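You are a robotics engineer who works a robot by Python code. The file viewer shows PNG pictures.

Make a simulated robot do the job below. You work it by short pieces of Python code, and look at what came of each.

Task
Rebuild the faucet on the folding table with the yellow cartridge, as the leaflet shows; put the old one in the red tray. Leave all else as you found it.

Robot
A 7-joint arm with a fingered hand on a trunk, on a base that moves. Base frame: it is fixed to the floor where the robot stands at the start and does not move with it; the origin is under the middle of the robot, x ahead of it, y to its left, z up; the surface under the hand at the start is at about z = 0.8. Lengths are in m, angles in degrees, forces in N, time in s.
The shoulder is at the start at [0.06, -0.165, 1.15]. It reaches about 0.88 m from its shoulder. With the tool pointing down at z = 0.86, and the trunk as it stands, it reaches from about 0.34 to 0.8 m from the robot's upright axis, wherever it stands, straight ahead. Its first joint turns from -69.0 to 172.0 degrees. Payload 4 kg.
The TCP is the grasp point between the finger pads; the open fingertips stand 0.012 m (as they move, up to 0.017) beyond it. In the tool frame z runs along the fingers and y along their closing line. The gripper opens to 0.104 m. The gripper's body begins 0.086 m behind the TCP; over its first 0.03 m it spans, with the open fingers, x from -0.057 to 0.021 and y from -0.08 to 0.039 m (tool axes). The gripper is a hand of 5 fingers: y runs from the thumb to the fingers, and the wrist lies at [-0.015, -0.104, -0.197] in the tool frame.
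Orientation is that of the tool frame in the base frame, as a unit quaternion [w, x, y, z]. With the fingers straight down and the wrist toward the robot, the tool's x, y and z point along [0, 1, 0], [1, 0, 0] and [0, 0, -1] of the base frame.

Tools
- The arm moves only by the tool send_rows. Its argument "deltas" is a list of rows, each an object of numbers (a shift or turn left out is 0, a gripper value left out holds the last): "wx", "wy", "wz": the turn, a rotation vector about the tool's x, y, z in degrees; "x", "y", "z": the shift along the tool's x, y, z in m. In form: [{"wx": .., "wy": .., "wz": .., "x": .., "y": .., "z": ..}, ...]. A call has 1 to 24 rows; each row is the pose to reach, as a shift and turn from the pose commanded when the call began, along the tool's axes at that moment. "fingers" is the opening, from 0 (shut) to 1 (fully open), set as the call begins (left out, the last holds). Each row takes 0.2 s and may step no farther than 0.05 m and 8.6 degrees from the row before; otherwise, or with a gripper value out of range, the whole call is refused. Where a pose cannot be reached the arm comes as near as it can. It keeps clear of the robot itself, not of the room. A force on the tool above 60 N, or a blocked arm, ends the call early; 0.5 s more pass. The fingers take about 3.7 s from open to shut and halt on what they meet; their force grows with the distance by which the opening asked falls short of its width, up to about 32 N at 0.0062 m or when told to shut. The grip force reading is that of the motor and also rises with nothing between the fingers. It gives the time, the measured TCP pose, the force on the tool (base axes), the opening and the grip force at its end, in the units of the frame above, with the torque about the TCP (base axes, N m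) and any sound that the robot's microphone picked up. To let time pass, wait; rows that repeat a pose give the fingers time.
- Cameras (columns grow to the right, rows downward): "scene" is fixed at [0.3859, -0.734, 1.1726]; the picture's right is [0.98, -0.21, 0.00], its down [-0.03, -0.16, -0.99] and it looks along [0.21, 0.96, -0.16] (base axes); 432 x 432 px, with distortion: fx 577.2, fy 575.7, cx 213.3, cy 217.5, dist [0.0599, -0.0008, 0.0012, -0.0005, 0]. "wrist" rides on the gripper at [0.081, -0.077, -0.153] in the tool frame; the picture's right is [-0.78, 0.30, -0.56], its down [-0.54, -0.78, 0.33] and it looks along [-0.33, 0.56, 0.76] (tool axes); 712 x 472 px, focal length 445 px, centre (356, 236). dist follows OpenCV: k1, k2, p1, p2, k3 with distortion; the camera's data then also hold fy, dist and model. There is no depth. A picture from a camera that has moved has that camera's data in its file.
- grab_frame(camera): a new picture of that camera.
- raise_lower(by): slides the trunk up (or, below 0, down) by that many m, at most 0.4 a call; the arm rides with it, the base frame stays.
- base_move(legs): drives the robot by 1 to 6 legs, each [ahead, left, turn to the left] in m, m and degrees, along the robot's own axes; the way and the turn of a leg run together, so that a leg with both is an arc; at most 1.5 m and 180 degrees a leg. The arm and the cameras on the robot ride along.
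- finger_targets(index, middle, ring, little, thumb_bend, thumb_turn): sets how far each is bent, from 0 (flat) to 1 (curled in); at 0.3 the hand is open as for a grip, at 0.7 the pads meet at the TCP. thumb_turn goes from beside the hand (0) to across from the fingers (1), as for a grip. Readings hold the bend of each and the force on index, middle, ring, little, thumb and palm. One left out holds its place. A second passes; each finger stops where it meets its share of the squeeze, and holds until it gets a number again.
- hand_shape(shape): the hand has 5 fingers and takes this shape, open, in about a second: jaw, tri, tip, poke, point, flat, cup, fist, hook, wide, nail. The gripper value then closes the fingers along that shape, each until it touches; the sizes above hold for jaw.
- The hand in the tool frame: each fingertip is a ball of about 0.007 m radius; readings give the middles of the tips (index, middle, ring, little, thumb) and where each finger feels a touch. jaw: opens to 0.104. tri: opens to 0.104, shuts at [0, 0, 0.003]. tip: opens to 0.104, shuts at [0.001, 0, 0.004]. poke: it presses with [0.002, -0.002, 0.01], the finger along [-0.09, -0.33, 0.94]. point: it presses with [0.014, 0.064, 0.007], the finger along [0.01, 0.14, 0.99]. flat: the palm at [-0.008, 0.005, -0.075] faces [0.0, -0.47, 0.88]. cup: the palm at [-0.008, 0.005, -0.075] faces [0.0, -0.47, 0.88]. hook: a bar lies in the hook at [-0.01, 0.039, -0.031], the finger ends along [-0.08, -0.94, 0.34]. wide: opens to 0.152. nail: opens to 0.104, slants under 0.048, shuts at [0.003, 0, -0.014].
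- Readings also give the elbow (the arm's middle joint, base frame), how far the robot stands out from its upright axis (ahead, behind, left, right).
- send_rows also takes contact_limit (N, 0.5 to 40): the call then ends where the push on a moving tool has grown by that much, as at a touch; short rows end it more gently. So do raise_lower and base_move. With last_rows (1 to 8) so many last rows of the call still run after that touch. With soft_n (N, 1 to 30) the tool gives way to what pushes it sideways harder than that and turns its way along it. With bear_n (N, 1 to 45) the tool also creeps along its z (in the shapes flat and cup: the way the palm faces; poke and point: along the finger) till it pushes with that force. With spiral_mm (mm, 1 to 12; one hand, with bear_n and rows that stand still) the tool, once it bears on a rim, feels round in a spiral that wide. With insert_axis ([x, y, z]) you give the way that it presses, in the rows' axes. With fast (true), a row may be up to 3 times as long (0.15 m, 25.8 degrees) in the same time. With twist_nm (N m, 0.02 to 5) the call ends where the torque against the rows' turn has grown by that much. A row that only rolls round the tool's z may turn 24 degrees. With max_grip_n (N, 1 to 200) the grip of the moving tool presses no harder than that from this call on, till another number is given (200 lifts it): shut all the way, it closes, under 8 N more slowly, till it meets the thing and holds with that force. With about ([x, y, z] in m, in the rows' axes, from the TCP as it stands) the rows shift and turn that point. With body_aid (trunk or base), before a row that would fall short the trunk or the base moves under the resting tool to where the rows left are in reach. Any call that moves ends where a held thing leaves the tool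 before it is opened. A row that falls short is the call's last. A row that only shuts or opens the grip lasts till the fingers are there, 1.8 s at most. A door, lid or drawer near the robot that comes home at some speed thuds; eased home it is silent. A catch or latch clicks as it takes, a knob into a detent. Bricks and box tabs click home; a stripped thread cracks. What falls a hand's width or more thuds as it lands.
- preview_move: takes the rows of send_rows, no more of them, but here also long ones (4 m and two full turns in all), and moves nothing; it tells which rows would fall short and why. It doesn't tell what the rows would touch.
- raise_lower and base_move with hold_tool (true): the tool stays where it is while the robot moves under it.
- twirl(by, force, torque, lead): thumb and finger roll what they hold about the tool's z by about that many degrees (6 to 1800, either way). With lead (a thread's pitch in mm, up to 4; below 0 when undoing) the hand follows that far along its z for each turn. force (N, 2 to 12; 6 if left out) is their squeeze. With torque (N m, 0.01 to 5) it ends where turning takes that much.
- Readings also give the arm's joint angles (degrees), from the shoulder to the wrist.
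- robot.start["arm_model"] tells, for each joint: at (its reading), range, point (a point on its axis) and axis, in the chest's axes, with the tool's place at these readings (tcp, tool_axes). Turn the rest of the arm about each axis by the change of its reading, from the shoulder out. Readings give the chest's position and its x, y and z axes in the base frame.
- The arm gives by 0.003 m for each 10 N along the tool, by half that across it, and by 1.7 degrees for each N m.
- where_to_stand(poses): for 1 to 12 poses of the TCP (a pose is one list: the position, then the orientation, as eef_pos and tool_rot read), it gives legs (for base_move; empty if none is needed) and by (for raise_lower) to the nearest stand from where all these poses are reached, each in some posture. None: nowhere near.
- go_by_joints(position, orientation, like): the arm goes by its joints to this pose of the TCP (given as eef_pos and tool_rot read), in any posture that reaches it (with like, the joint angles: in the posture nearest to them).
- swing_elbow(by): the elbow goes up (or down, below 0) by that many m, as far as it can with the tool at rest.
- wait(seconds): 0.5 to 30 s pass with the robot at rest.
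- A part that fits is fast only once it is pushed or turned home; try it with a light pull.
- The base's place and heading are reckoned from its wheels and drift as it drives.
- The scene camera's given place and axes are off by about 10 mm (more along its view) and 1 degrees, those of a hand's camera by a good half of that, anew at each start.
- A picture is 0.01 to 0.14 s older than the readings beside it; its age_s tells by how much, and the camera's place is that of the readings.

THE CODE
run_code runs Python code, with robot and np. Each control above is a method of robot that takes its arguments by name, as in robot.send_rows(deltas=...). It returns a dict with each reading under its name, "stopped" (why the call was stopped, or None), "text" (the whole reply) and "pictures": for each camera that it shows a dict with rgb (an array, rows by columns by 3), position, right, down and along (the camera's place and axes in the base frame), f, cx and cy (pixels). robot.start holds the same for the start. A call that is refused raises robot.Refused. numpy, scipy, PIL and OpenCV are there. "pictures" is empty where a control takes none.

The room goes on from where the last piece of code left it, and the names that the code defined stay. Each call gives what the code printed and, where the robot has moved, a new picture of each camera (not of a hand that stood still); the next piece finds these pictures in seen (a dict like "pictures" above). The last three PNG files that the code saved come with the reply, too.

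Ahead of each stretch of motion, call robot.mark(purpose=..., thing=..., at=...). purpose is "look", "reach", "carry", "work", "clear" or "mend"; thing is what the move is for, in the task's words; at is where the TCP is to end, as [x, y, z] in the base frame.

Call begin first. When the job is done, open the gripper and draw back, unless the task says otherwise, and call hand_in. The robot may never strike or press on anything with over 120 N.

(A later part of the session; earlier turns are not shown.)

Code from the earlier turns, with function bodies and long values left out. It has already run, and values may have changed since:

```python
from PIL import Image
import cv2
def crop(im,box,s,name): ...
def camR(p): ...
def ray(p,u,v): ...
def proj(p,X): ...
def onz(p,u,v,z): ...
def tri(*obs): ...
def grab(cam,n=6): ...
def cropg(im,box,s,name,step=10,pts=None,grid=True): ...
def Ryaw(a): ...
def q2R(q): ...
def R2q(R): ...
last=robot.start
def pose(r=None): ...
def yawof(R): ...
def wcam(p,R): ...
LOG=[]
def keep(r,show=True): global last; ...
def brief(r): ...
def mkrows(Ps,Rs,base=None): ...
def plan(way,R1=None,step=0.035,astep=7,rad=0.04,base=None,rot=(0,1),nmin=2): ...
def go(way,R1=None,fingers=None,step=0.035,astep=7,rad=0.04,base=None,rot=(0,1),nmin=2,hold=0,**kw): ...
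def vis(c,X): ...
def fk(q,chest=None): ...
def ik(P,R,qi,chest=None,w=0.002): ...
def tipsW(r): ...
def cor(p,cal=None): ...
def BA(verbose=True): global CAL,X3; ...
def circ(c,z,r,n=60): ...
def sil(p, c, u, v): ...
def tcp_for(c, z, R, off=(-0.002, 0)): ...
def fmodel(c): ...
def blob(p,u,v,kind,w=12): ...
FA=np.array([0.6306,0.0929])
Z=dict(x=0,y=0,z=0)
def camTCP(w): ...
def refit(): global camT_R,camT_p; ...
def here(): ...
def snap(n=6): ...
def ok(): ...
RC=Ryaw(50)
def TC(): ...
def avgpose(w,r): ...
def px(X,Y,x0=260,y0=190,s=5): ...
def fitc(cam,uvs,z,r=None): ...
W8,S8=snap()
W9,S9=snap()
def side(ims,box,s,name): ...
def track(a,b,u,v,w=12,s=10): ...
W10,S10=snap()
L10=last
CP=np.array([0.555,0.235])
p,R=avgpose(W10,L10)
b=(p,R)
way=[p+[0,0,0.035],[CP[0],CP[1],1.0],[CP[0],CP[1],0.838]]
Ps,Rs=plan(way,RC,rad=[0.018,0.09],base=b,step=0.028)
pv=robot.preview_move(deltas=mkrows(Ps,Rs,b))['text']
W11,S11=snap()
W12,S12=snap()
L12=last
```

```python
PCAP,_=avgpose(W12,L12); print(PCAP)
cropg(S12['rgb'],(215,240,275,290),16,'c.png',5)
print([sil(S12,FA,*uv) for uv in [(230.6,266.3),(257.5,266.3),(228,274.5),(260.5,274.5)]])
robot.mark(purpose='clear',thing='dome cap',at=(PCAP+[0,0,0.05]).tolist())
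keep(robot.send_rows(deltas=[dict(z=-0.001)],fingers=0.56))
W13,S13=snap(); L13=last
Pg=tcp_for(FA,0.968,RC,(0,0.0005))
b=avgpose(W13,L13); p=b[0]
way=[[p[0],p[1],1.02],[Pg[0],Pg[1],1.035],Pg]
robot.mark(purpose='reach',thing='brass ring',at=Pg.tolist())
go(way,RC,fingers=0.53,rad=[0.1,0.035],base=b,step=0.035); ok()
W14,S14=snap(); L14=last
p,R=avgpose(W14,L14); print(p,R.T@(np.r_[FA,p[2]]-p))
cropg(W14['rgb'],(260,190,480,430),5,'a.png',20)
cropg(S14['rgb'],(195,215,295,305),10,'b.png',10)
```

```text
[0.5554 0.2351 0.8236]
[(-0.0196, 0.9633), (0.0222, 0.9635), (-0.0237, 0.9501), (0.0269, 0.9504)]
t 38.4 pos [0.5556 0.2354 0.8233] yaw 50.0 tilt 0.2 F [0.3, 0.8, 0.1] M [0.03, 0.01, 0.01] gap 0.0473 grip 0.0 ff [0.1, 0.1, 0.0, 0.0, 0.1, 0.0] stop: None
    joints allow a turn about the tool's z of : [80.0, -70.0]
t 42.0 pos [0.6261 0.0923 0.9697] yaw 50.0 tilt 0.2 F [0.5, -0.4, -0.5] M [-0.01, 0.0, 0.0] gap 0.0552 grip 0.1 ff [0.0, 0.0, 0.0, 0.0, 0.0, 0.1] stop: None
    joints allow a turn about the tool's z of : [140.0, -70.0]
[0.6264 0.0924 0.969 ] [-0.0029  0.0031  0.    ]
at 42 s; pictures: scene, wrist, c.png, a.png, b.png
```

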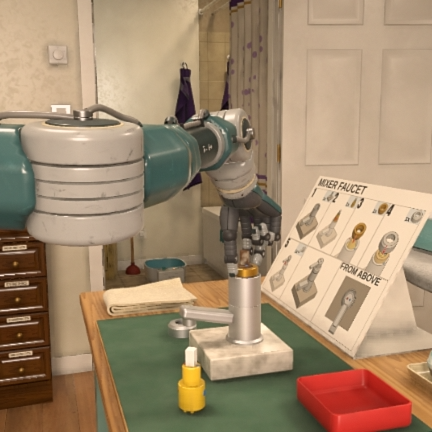

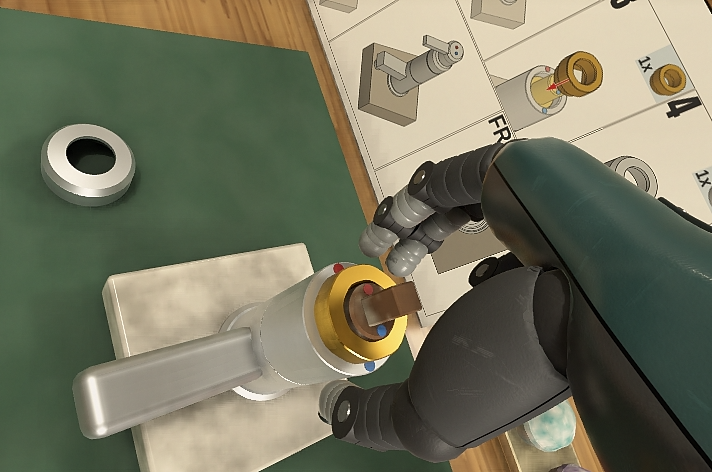

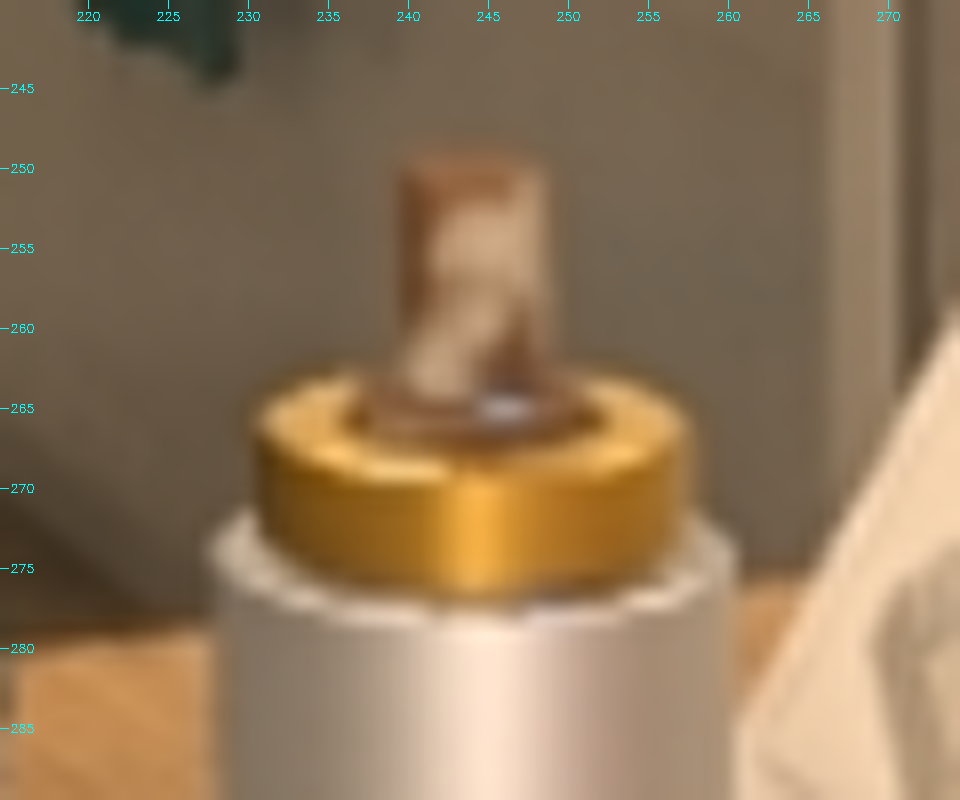

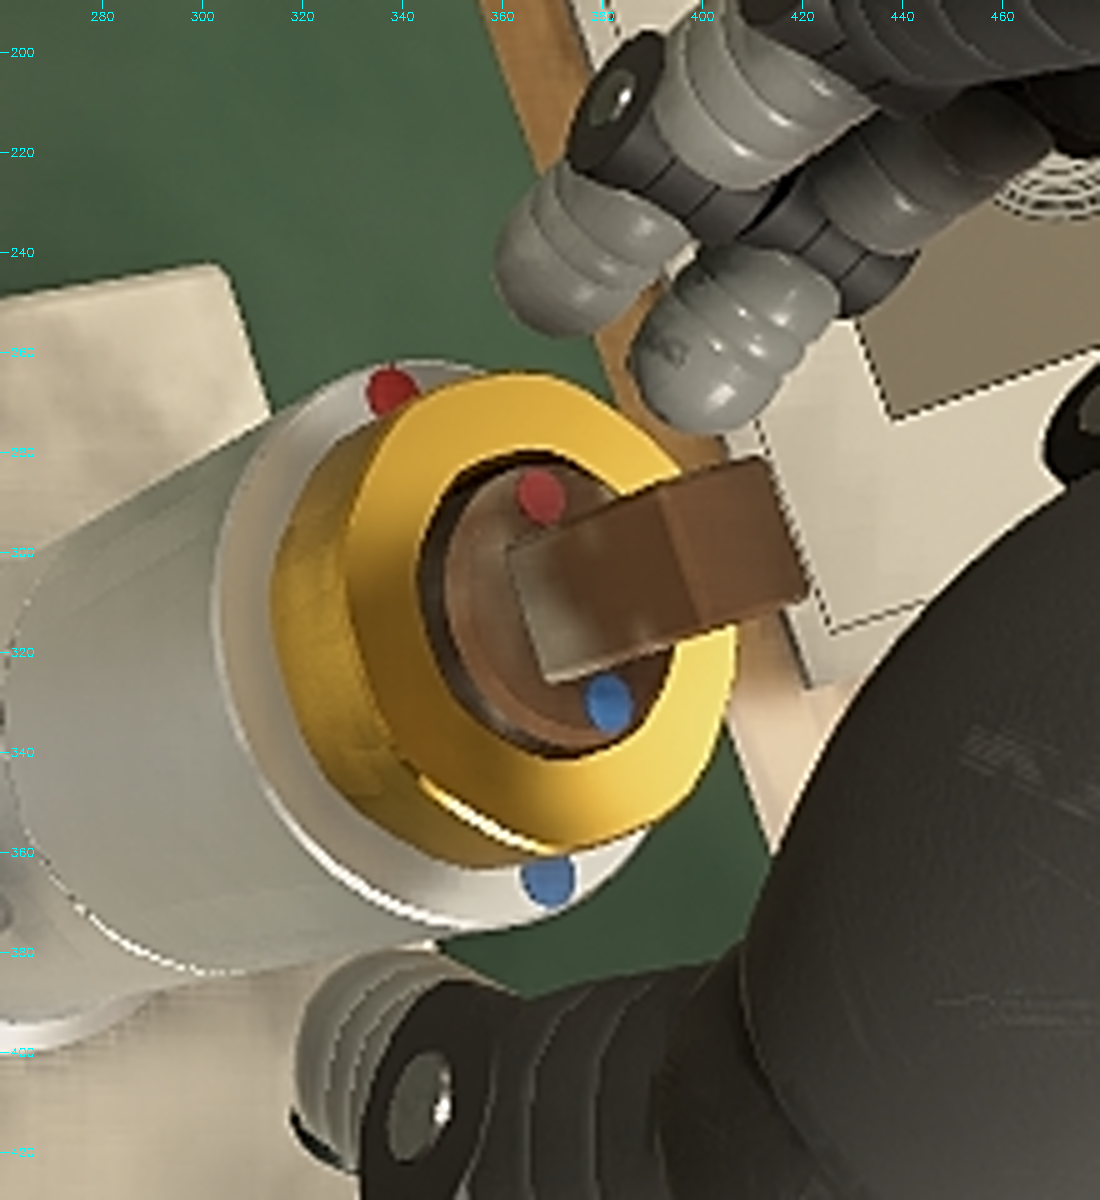

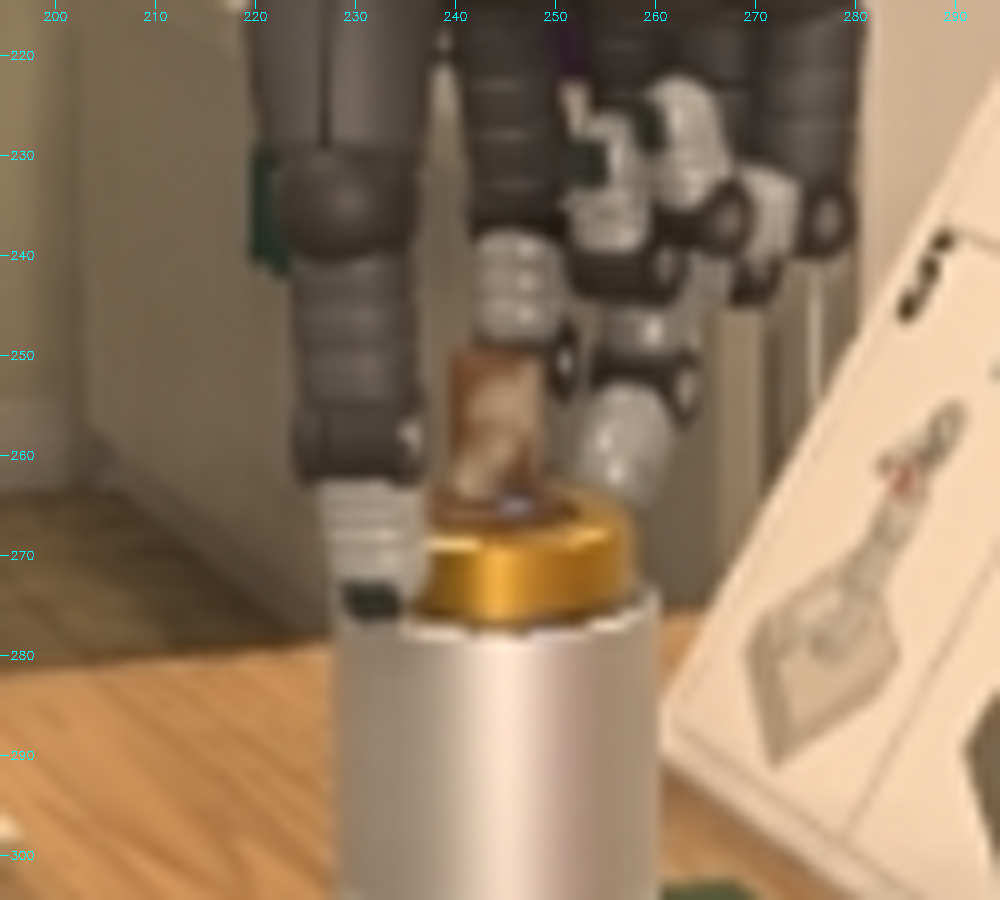

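```python
def rect(w,z,name,cam=None,c=(0,0),half=0.035,res=0.00008,marks=True):
    # view of the plane z (tool frame by default): right = +x, down = +y
    cam=cam or TC(); n=int(2*half/res); g=(np.arange(n)+.5)*res-half
    X,Y=np.meshgrid(g+c[0],g+c[1]); uv=proj(cam,np.c_[X.ravel(),Y.ravel(),np.full(X.size,z)]).astype(np.float32).reshape(n,n,2)
    im=np.ascontiguousarray(cv2.remap(np.clip(w['rgb'],0,255).astype(np.uint8),uv[...,0],uv[...,1],cv2.INTER_CUBIC))
    if marks:
        k=int(half*1000)//5*5
        for a in range(-k,k+1,5):
            i=int((a/1000+half)/res)
            cv2.putText(im,str(a),(i-8,12),0,0.4,(0,255,255),1); cv2.putText(im,str(a),(0,i+4),0,0.4,(0,255,255),1)
            for b_ in range(-k,k+1,5): cv2.drawMarker(im,(i,int((b_/1000+half)/res)),(0,255,255),cv2.MARKER_CROSS,12 if a==b_==0 else 4,1)
    if name: Image.fromarray(im).save(name)
    return im
print(refit())
p,R=avgpose(W14,L14)
dots={'rimr':blob(W14,338,267,'r',7),'rimb':blob(W14,369,365,'b',8),'cr':blob(W14,368,289,'r',7),'cb':blob(W14,381,330,'b',8)}; print(dots)
dots={'rimr':px(392,392),'rimb':px(548,880),'cr':px(541,497),'cb':px(608,702)}
for a,b_,z in (('rimr','rimb',0.9505),('cr','cb',0.966)):
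    A,B=onz(TC(),*dots[a],p[2]-z),onz(TC(),*dots[b_],p[2]-z); d=R@(A-B); print((A+B)/2,p+R@(A+B)/2,np.linalg.norm(d),np.degrees(np.arctan2(d[1],d[0])))
stem=[onz(TC(),*px(*q),p[2]-0.9893) for q in [(655,487),(765,454),(812,598),(703,633)]]; print(np.mean(stem,0),p+R@np.mean(stem,0))
for i in range(4): d=R@(stem[(i+1)%4]-stem[i]); print(np.linalg.norm(d),np.degrees(np.arctan2(d[1],d[0])))
_=rect(W14,p[2]-0.9635,'a.png')
```

```text
(array([ 0.0809, -0.0763, -0.1523]), array([0.0011, 0.001 , 0.0008]))
{'rimr': (337.64179104477614, 267.67164179104475), 'rimb': (369.64383561643837, 366.0), 'cr': (367.4909090909091, 288.92727272727274), 'cb': (381.1066666666667, 330.2266666666667)}
[-0.0028  0.0048  0.0185] [0.6315 0.0942 0.9505] 0.0457242913276152 92.64739149902425
[-0.0035  0.0049  0.003 ] [0.632  0.0938 0.966 ] 0.018143158685861957 92.4576764439452
[-0.0023  0.0036 -0.0203] [0.6303 0.0936 0.9893]
0.012021871419222277 3.3001174412889056
0.011731754338452421 -89.07708243174955
0.011821841086228536 -178.29138045584625
0.011396816459943945 91.88215639555119
at 42 s; pictures: a.png
```

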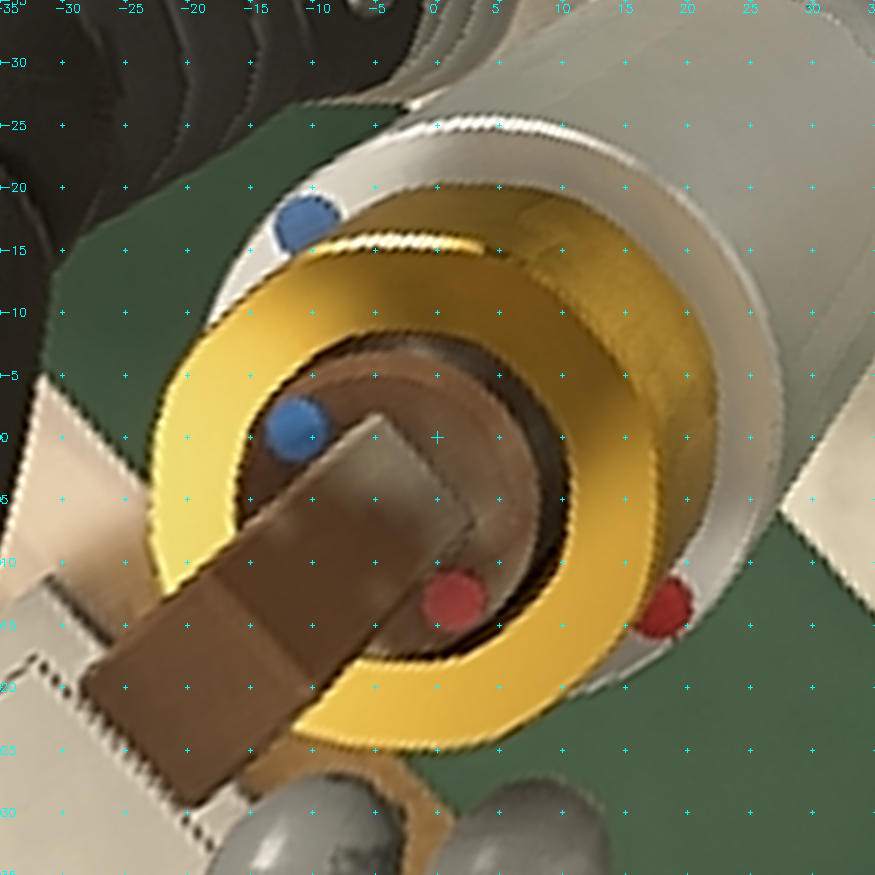

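```python
def lin(d,n,w=(0,0,0)): return [dict(x=d[0]*(i+1)/n,y=d[1]*(i+1)/n,z=d[2]*(i+1)/n,wx=w[0]*(i+1)/n,wy=w[1]*(i+1)/n,wz=w[2]*(i+1)/n) for i in range(n)]
robot.mark(purpose='reach',thing='brass ring',at=[FA[0],FA[1],0.963])
keep(robot.send_rows(deltas=lin((-0.0027,0.0042,0.006),3),fingers=0.43)); ok()
W15,S15=snap(); L15=last
p,R=avgpose(W15,L15); print(p)
_=rect(W15,p[2]-0.9635,'a.png')
cropg(S15['rgb'],(205,225,285,295),10,'b.png',10)
```

```text
t 43.0 pos [0.6344 0.0936 0.9645] yaw 50.0 tilt 0.1 F [0.3, -0.8, -0.2] M [0.03, 0.02, -0.01] gap 0.0436 grip 0.0 ff [0.0, 0.1, 0.1, 0.0, 0.0, 0.0] stop: None
    joints allow a turn about the tool's z of : [130.0, -60.0]
[0.635  0.0931 0.9644]
at 43 s; pictures: scene, wrist, a.png, b.png
```

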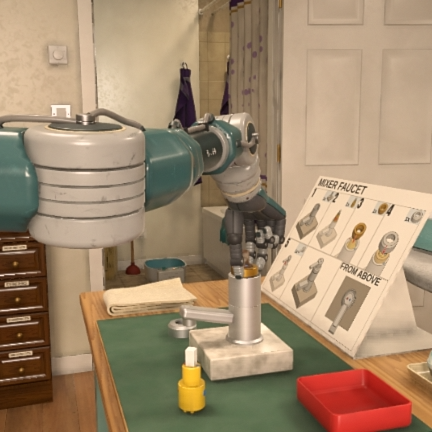

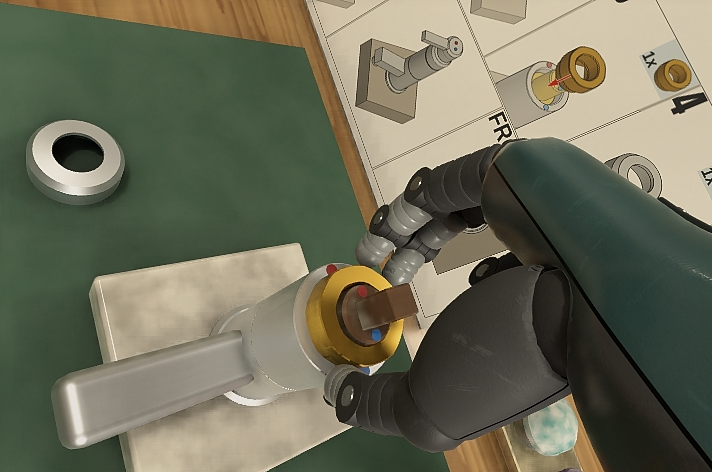

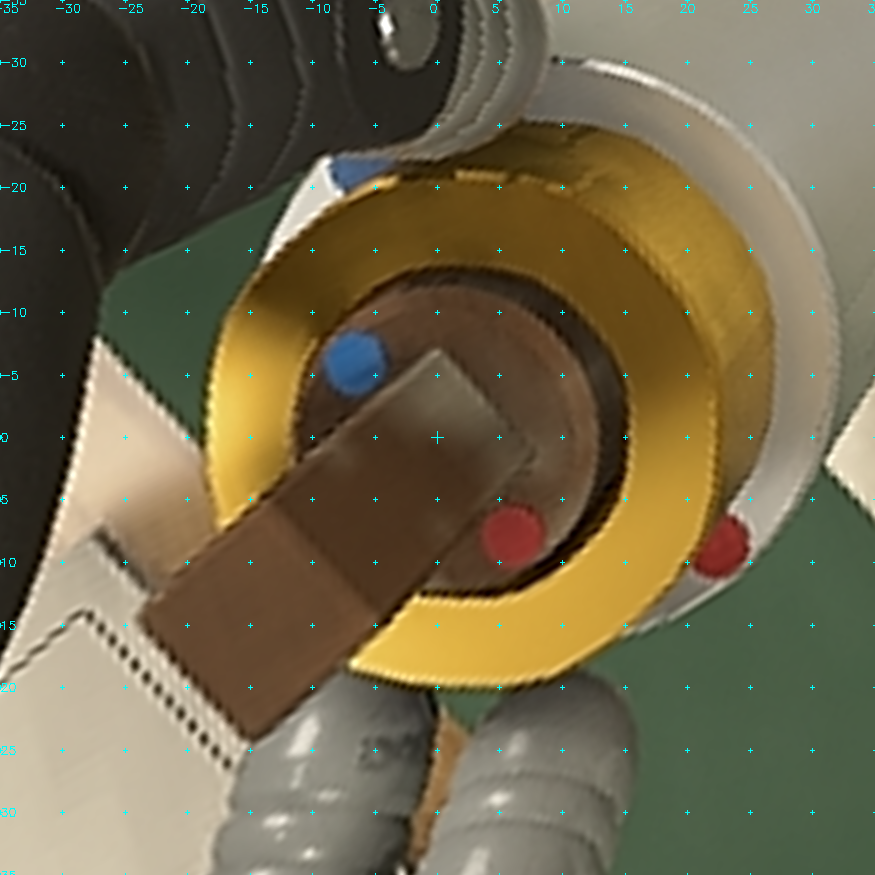

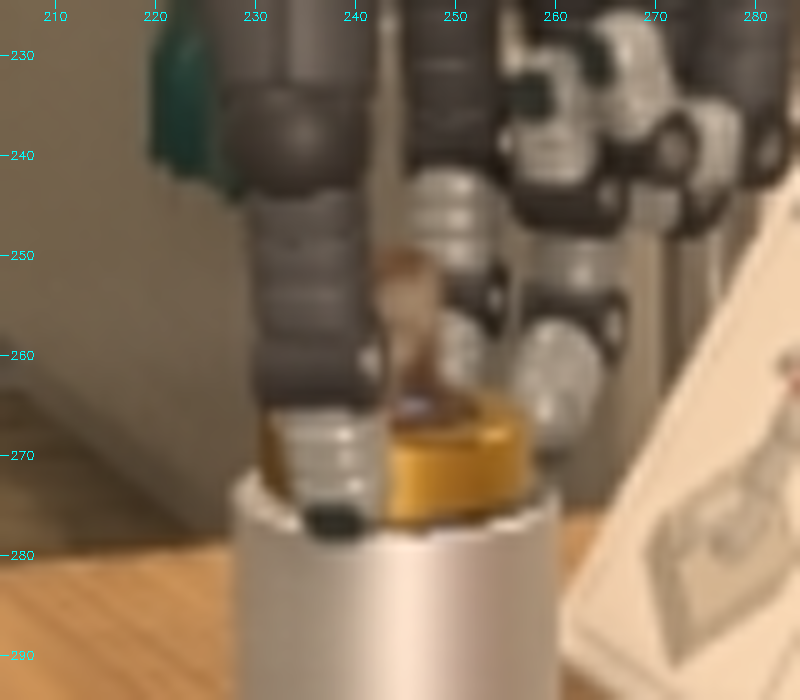

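```python
for r in LOG: print(r['clock'],r['eef_pos'],r['chest position'],r['chest axes'][2],r['robot x, y, heading'],r['joint angles'],r['trunk travel left (down, up)'][0])
```

```text
4.7 [0.5202, -0.0606, 1.0997] [0.0039, -0.0022, 1.1543] [0.0026, -0.0025, 1.0] [0.0039, -0.0041, 0.0] [96.1, 47.3, -72.4, 106.7, 93.3, -73.7, 11.6] -0.645
5.5 [0.5203, -0.0608, 1.0997] [0.0039, -0.0022, 1.1543] [0.0026, -0.0026, 1.0] [0.0039, -0.0041, 0.0] [96.1, 47.3, -72.4, 106.7, 93.3, -73.7, 11.6] -0.645
8.0 [0.6292, 0.0935, 1.0243] [0.0048, -0.0016, 1.1556] [0.0035, -0.0015, 1.0] [0.0039, -0.0041, 0.0] [88.3, 14.5, -73.7, 64.9, 97.5, -70.2, -26.8] -0.645
9.0 [0.6323, 0.0923, 0.9922] [0.0049, -0.0015, 1.1556] [0.0035, -0.0014, 1.0] [0.0039, -0.0041, 0.0] [85.0, 15.1, -74.2, 65.6, 95.8, -67.9, -28.0] -0.645
11.1 [0.6324, 0.0928, 0.9922] [0.005, -0.0011, 1.1556] [0.0037, -0.001, 1.0] [0.0039, -0.0041, 0.0] [85.0, 15.1, -74.2, 65.7, 95.8, -67.9, -27.9] -0.645
13.2 [0.6309, 0.0921, 1.0196] [0.0046, -0.0019, 1.1541] [0.0036, -0.0013, 1.0] [0.0039, -0.0041, 0.0] [88.8, 14.8, -75.0, 64.6, 98.7, -69.5, -27.4] -0.645
15.2 [0.5517, 0.2502, 0.9874] [0.0036, -0.0004, 1.1549] [0.0033, -0.0005, 1.0] [0.0039, -0.0041, 0.0] [87.8, -0.3, -81.1, 68.5, 89.2, -60.4, -7.7] -0.645
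18.4 [0.551, 0.2484, 0.9665] [0.0035, -0.0003, 1.1548] [0.0033, -0.0005, 1.0] [0.0039, -0.0041, 0.0] [85.8, 0.1, -81.9, 69.3, 87.7, -59.0, -7.7] -0.645
21.1 [0.3521, 0.05, 1.0316] [0.0033, -0.0019, 1.1588] [0.0026, -0.0016, 1.0] [0.0039, -0.0041, 0.0] [90.2, 27.9, -73.9, 117.3, 107.8, -81.5, -24.2] -0.645
25.5 [0.6309, 0.094, 0.9605] [0.0045, -0.0017, 1.1551] [0.0034, -0.0013, 1.0] [0.0039, -0.0041, 0.0] [86.3, 18.5, -83.2, 77.3, 79.3, -58.6, 9.9] -0.645
27.0 [0.6302, 0.0927, 0.9619] [0.0048, -0.0013, 1.1551] [0.0036, -0.001, 1.0] [0.0039, -0.0041, 0.0] [86.3, 18.8, -83.0, 77.6, 79.3, -58.6, 9.8] -0.645
27.9 [0.6301, 0.0924, 0.9618] [0.0052, -0.0003, 1.1552] [0.0039, -0.0009, 1.0] [0.0039, -0.0041, 0.0] [86.4, 18.8, -83.0, 77.7, 79.3, -58.7, 9.9] -0.645
29.9 [0.6278, 0.092, 0.9781] [0.0032, -0.002, 1.1541] [0.0034, -0.0014, 1.0] [0.0039, -0.0041, 0.0] [87.6, 18.7, -82.1, 77.7, 80.1, -60.2, 9.9] -0.645
31.4 [0.6326, 0.0924, 0.9906] [0.0033, -0.0019, 1.1544] [0.0034, -0.0014, 1.0] [0.0039, -0.0041, 0.0] [89.2, 18.5, -82.5, 77.0, 81.7, -60.6, 9.5] -0.645
35.5 [0.5569, 0.2354, 0.8371] [0.0032, -0.0008, 1.155] [0.0032, -0.0005, 1.0] [0.0039, -0.0041, 0.0] [78.3, 1.6, -95.0, 74.7, 60.5, -49.0, 32.8] -0.645
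37.7 [0.5555, 0.2357, 0.8229] [0.0029, -0.0009, 1.155] [0.003, -0.0005, 1.0] [0.0039, -0.0041, 0.0] [76.9, 1.2, -95.3, 73.8, 59.3, -48.0, 32.8] -0.645
38.4 [0.5556, 0.2354, 0.8233] [0.0031, -0.0008, 1.155] [0.0032, -0.0005, 1.0] [0.0039, -0.0041, 0.0] [76.9, 1.2, -95.3, 73.8, 59.3, -48.2, 32.8] -0.645
42.0 [0.6261, 0.0923, 0.9697] [0.0033, -0.0014, 1.1533] [0.0033, -0.0014, 1.0] [0.0039, -0.0041, 0.0] [87.3, 19.5, -83.2, 79.1, 79.6, -58.7, 10.8] -0.645
43.0 [0.6344, 0.0936, 0.9645] [0.0034, -0.0014, 1.1533] [0.0034, -0.0014, 1.0] [0.0039, -0.0041, 0.0] [86.8, 18.6, -83.2, 76.9, 79.8, -58.2, 9.3] -0.645
at 43 s; pictures: none, as the robot has not moved
```

```python
keep(robot.send_rows(deltas=[dict(x=0.002,y=-0.001,z=0.0012)]*5,fingers=0.285,max_grip_n=10)); print(last['fingertips'])
W16,S16=snap(); L16=last
p,R=avgpose(W16,L16); print(p)
_=rect(W16,p[2]-0.9635,'a.png')
cropg(S16['rgb'],(205,225,285,295),10,'b.png',10)
```

```text
t 44.5 pos [0.6323 0.094  0.9624] yaw 50.0 tilt 0.3 F [0.1, 0.4, 1.4] M [0.04, -0.07, -0.05] gap 0.0358 grip 9.5 ff [3.3, 6.3, 0.0, 0.0, 9.7, 0.1] stop: None
    mean force : [0.24, -0.77, 2.29]
    touch : [[0.0067, 0.0201, 0.0038], [-0.0045, 0.0232, 0.0113], None, None, [0.0, -0.0217, 0.0032]]
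    joints allow a turn about the tool's z of : [130.0, -70.0]
[[0.0098, 0.0243, 0.0043], [-0.0089, 0.0252, 0.0041], [-0.0252, -0.0069, -0.0622], [-0.0364, -0.0078, -0.0679], [-0.0004, -0.0258, 0.0035]]
[0.6326 0.0943 0.9626]
at 44 s; pictures: scene, wrist, a.png, b.png
```

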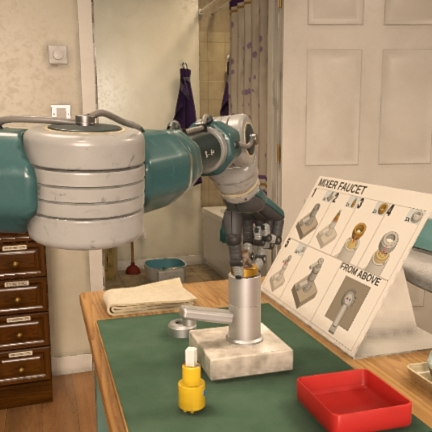

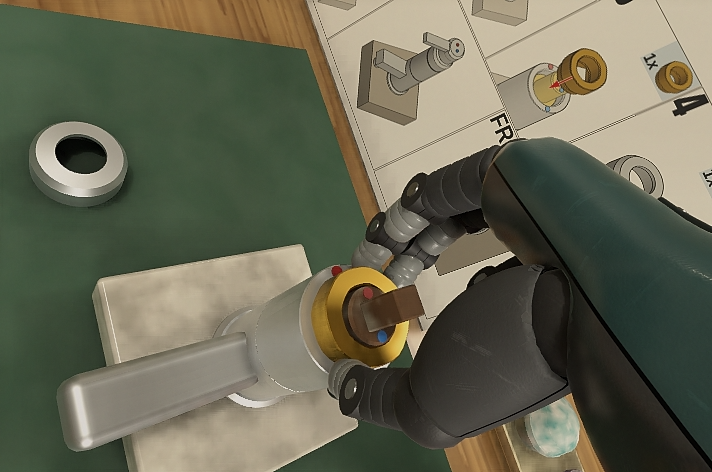

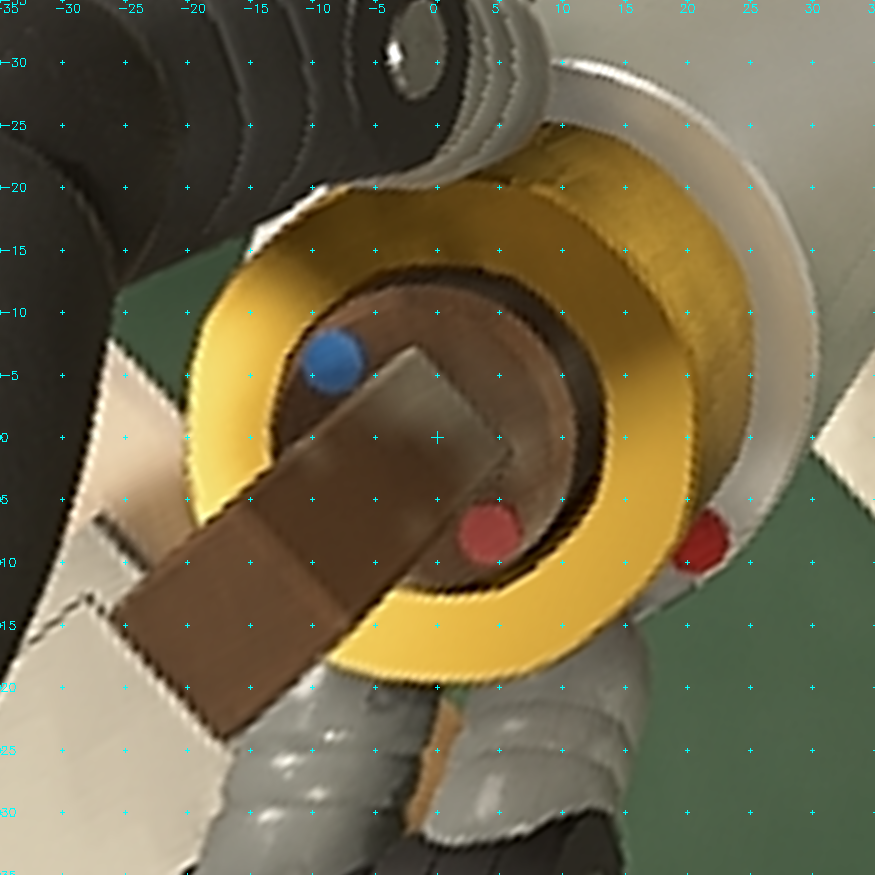

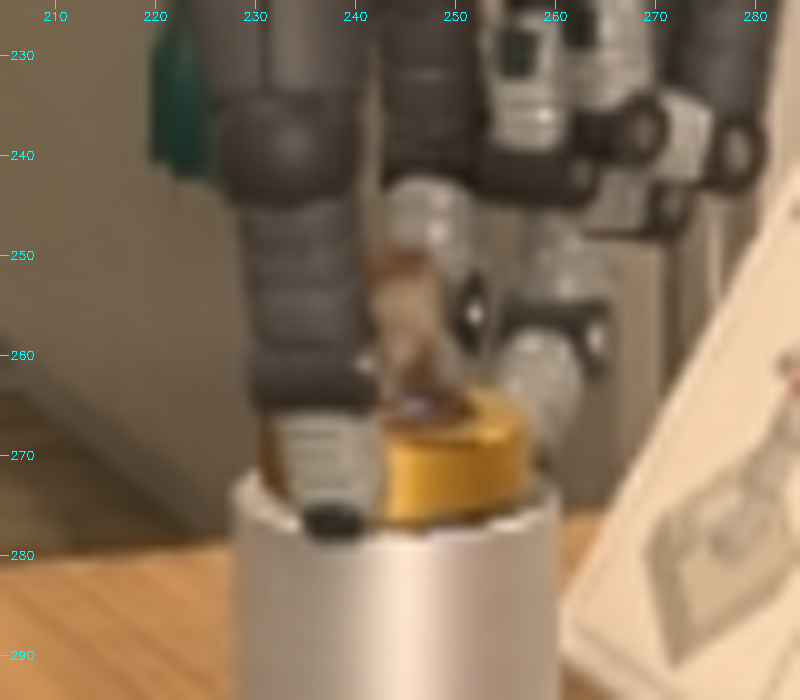

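```python
robot.mark(purpose='work',thing='brass ring',at=[FA[0],FA[1],0.975])
keep(robot.send_rows(deltas=[dict(z=-z) for z in (0.0007,0.0014,0.0021,0.003,0.0045,0.006,0.008,0.010)],contact_limit=10)); print(last['fingertips'])
W17,S17=snap(); L17=last
side([W16,W17],(260,190,480,430),4,'a.png'); side([S16,S17],(205,220,285,300),9,'b.png')
```

```text
t 46.6 pos [0.6332 0.0933 0.9756] yaw 49.9 tilt 0.3 F [-1.2, -2.0, 4.2] M [-0.05, 0.06, -0.03] gap 0.0309 grip 4.8 ff [0.0, 2.6, 0.0, 0.0, 5.3, 0.0] stop: None
    touch : [None, [-0.0049, 0.018, 0.0114], None, None, [-0.0017, -0.02, 0.0107]]
    joints allow a turn about the tool's z of : [130.0, -60.0]
[[0.0075, 0.0187, 0.0019], [-0.0087, 0.021, 0.0039], [-0.0251, -0.0044, -0.0654], [-0.0371, -0.0048, -0.0713], [0.0008, -0.0188, 0.0018]]
at 47 s; pictures: scene, wrist, a.png, b.png
```

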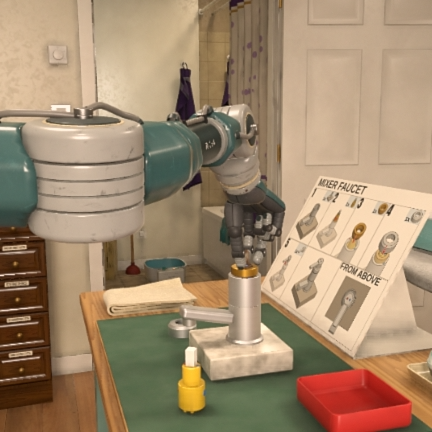

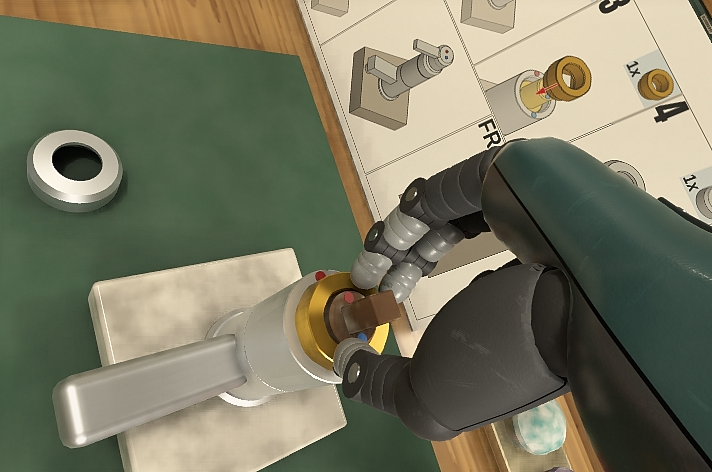

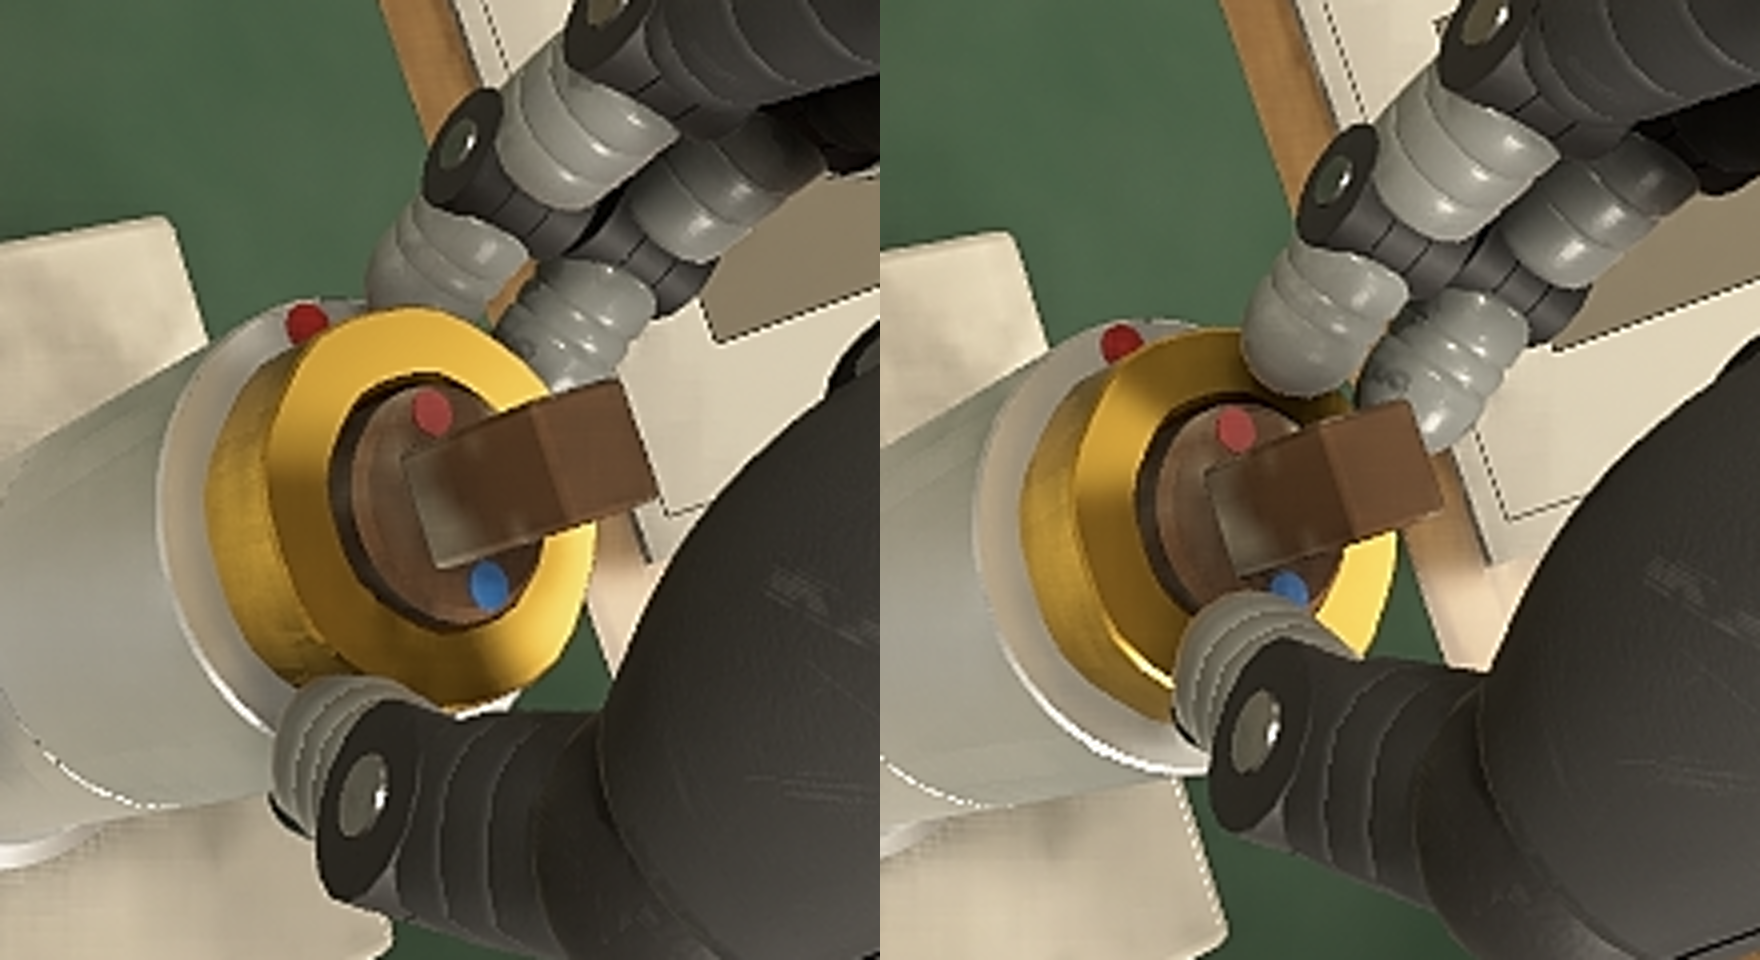

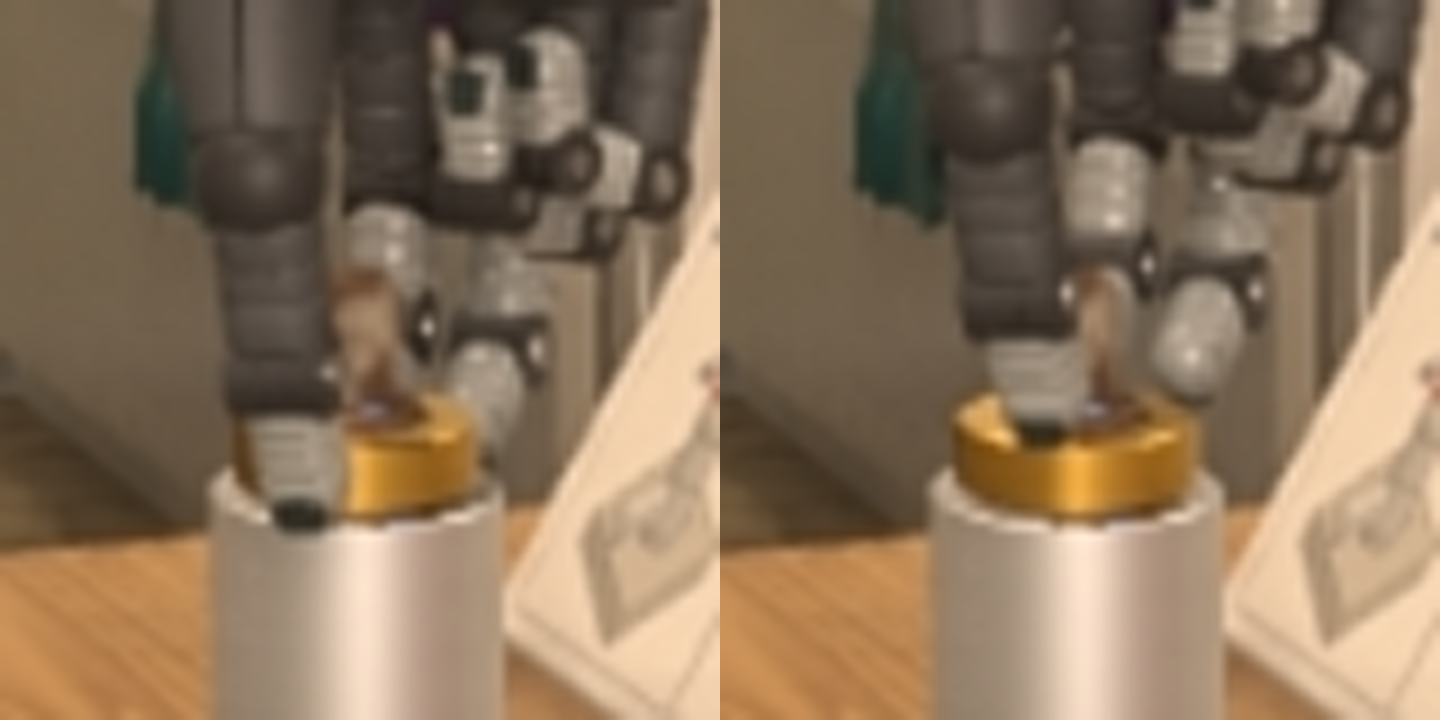

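```python
robot.mark(purpose='reach',thing='brass nut',at=[FA[0],FA[1],0.964])
rows=[dict(wz=a,z=z) for a,z in zip((4,11,19,27,35,42,45,45),(-0.001,-0.001,-0.001,0,0.002,0.005,0.007,0.007))]
keep(robot.send_rows(deltas=rows,fingers=0.46)); ok()
W18,S18=snap(); L18=last
p,R=avgpose(W18,L18); print(p,last['joint angles'])
_=rect(W18,p[2]-0.9638,'a.png')
cropg(S18['rgb'],(205,225,285,295),10,'b.png',10)
```

```text
t 49.1 pos [0.6321 0.0946 0.9643] yaw 4.9 tilt 0.4 F [0.3, 0.1, -0.7] M [-0.05, 0.03, 0.03] gap 0.0482 grip 0.1 ff [0.0, 0.1, 0.0, 0.0, 0.0, 0.0] stop: None
    joints allow a turn about the tool's z of : [90.0, -110.0]
[0.6321 0.0946 0.9641] [90.0, 13.1, -89.3, 83.2, 55.1, -75.6, 69.4]
at 49 s; pictures: scene, wrist, a.png, b.png
```

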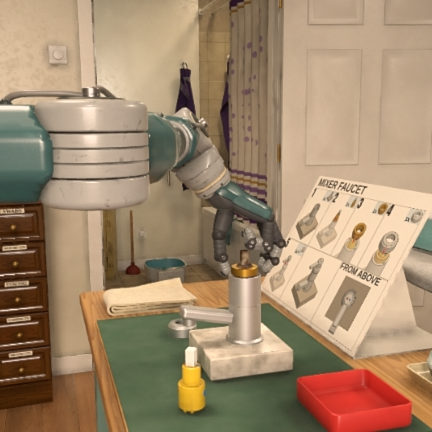

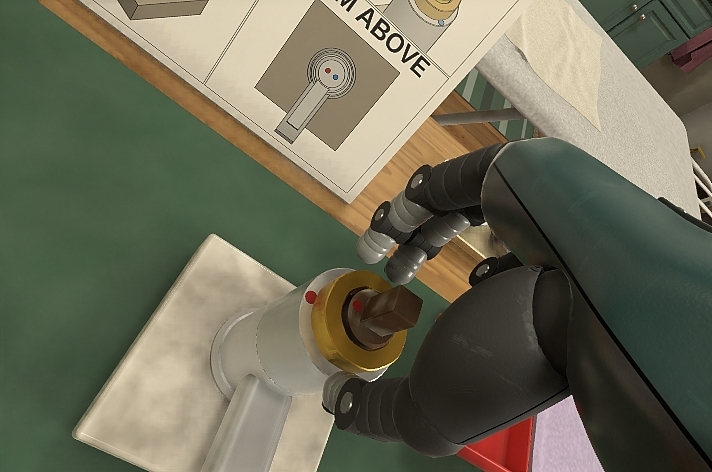

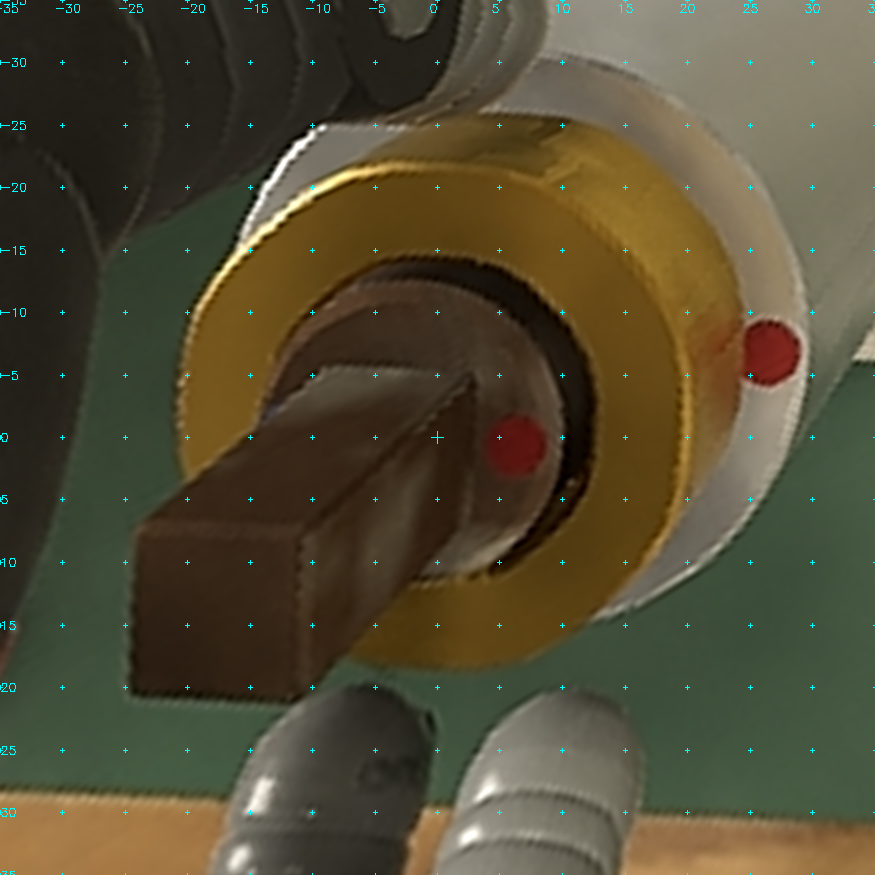

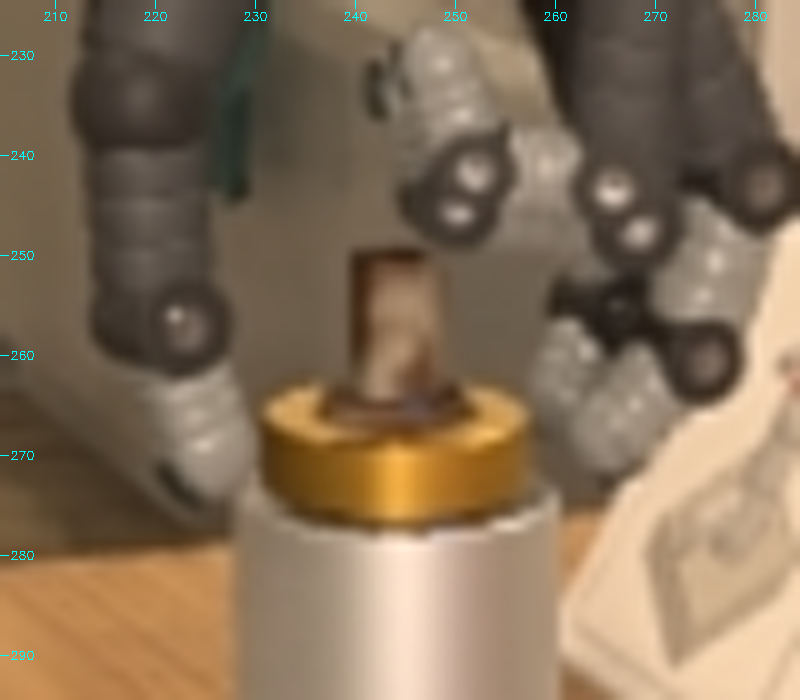

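```python
keep(robot.send_rows(deltas=[dict(x=-0.0002,y=-0.0015,z=0.0002)]*6,fingers=0.27,max_grip_n=14)); print(last['fingertips'])
W19,S19=snap(); L19=last
robot.mark(purpose='work',thing='brass nut',at=[FA[0],FA[1],0.964])
keep(robot.send_rows(deltas=[dict(wz=-a) for a in (3,8,13,19,25,30)],twist_nm=0.6)); print(last['fingertips'])
W20,S20=snap(); L20=last
a=np.hstack([rect(w,avgpose(w,l)[0][2]-0.9638,None) for w,l in ((W19,L19),(W20,L20))]); Image.fromarray(a).save('a.png')
side([S19,S20],(205,220,285,300),9,'b.png')
```

```text
t 50.8 pos [0.6304 0.0941 0.9646] yaw 5.1 tilt 0.4 F [-0.7, 1.7, -0.2] M [-0.01, 0.01, 0.02] gap 0.0348 grip 9.6 ff [5.0, 3.6, 0.0, 0.0, 8.0, 0.0] stop: None
    mean force : [-0.02, 0.5, 0.24]
    touch : [[0.0085, 0.0187, 0.0039], [-0.0072, 0.0191, 0.0032], None, None, [0.0012, -0.0211, 0.0027]]
    joints allow a turn about the tool's z of : [90.0, -110.0]
[[0.0089, 0.0245, 0.0038], [-0.0084, 0.024, 0.0046], [-0.025, -0.0069, -0.0633], [-0.0369, -0.0072, -0.0673], [0.0002, -0.0257, 0.0032]]
t 53.2 pos [0.6306 0.0952 0.9647] yaw 34.7 tilt 0.3 F [-1.9, 0.8, -0.3] M [0.02, -0.05, -0.17] gap 0.0334 grip 14.1 ff [6.4, 8.2, 0.0, 0.0, 13.1, 0.1] stop: None
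    touch : [[0.007, 0.0197, 0.0042], [-0.0077, 0.0182, 0.0041], None, None, [0.0001, -0.0211, 0.0027]]
    joints allow a turn about the tool's z of : [120.0, -80.0]
[[0.0098, 0.0232, 0.0039], [-0.0104, 0.0226, 0.0034], [-0.0255, -0.0051, -0.066], [-0.0371, -0.0054, -0.0702], [0.0002, -0.0257, 0.0032]]
at 53 s; pictures: scene, wrist, a.png, b.png
```

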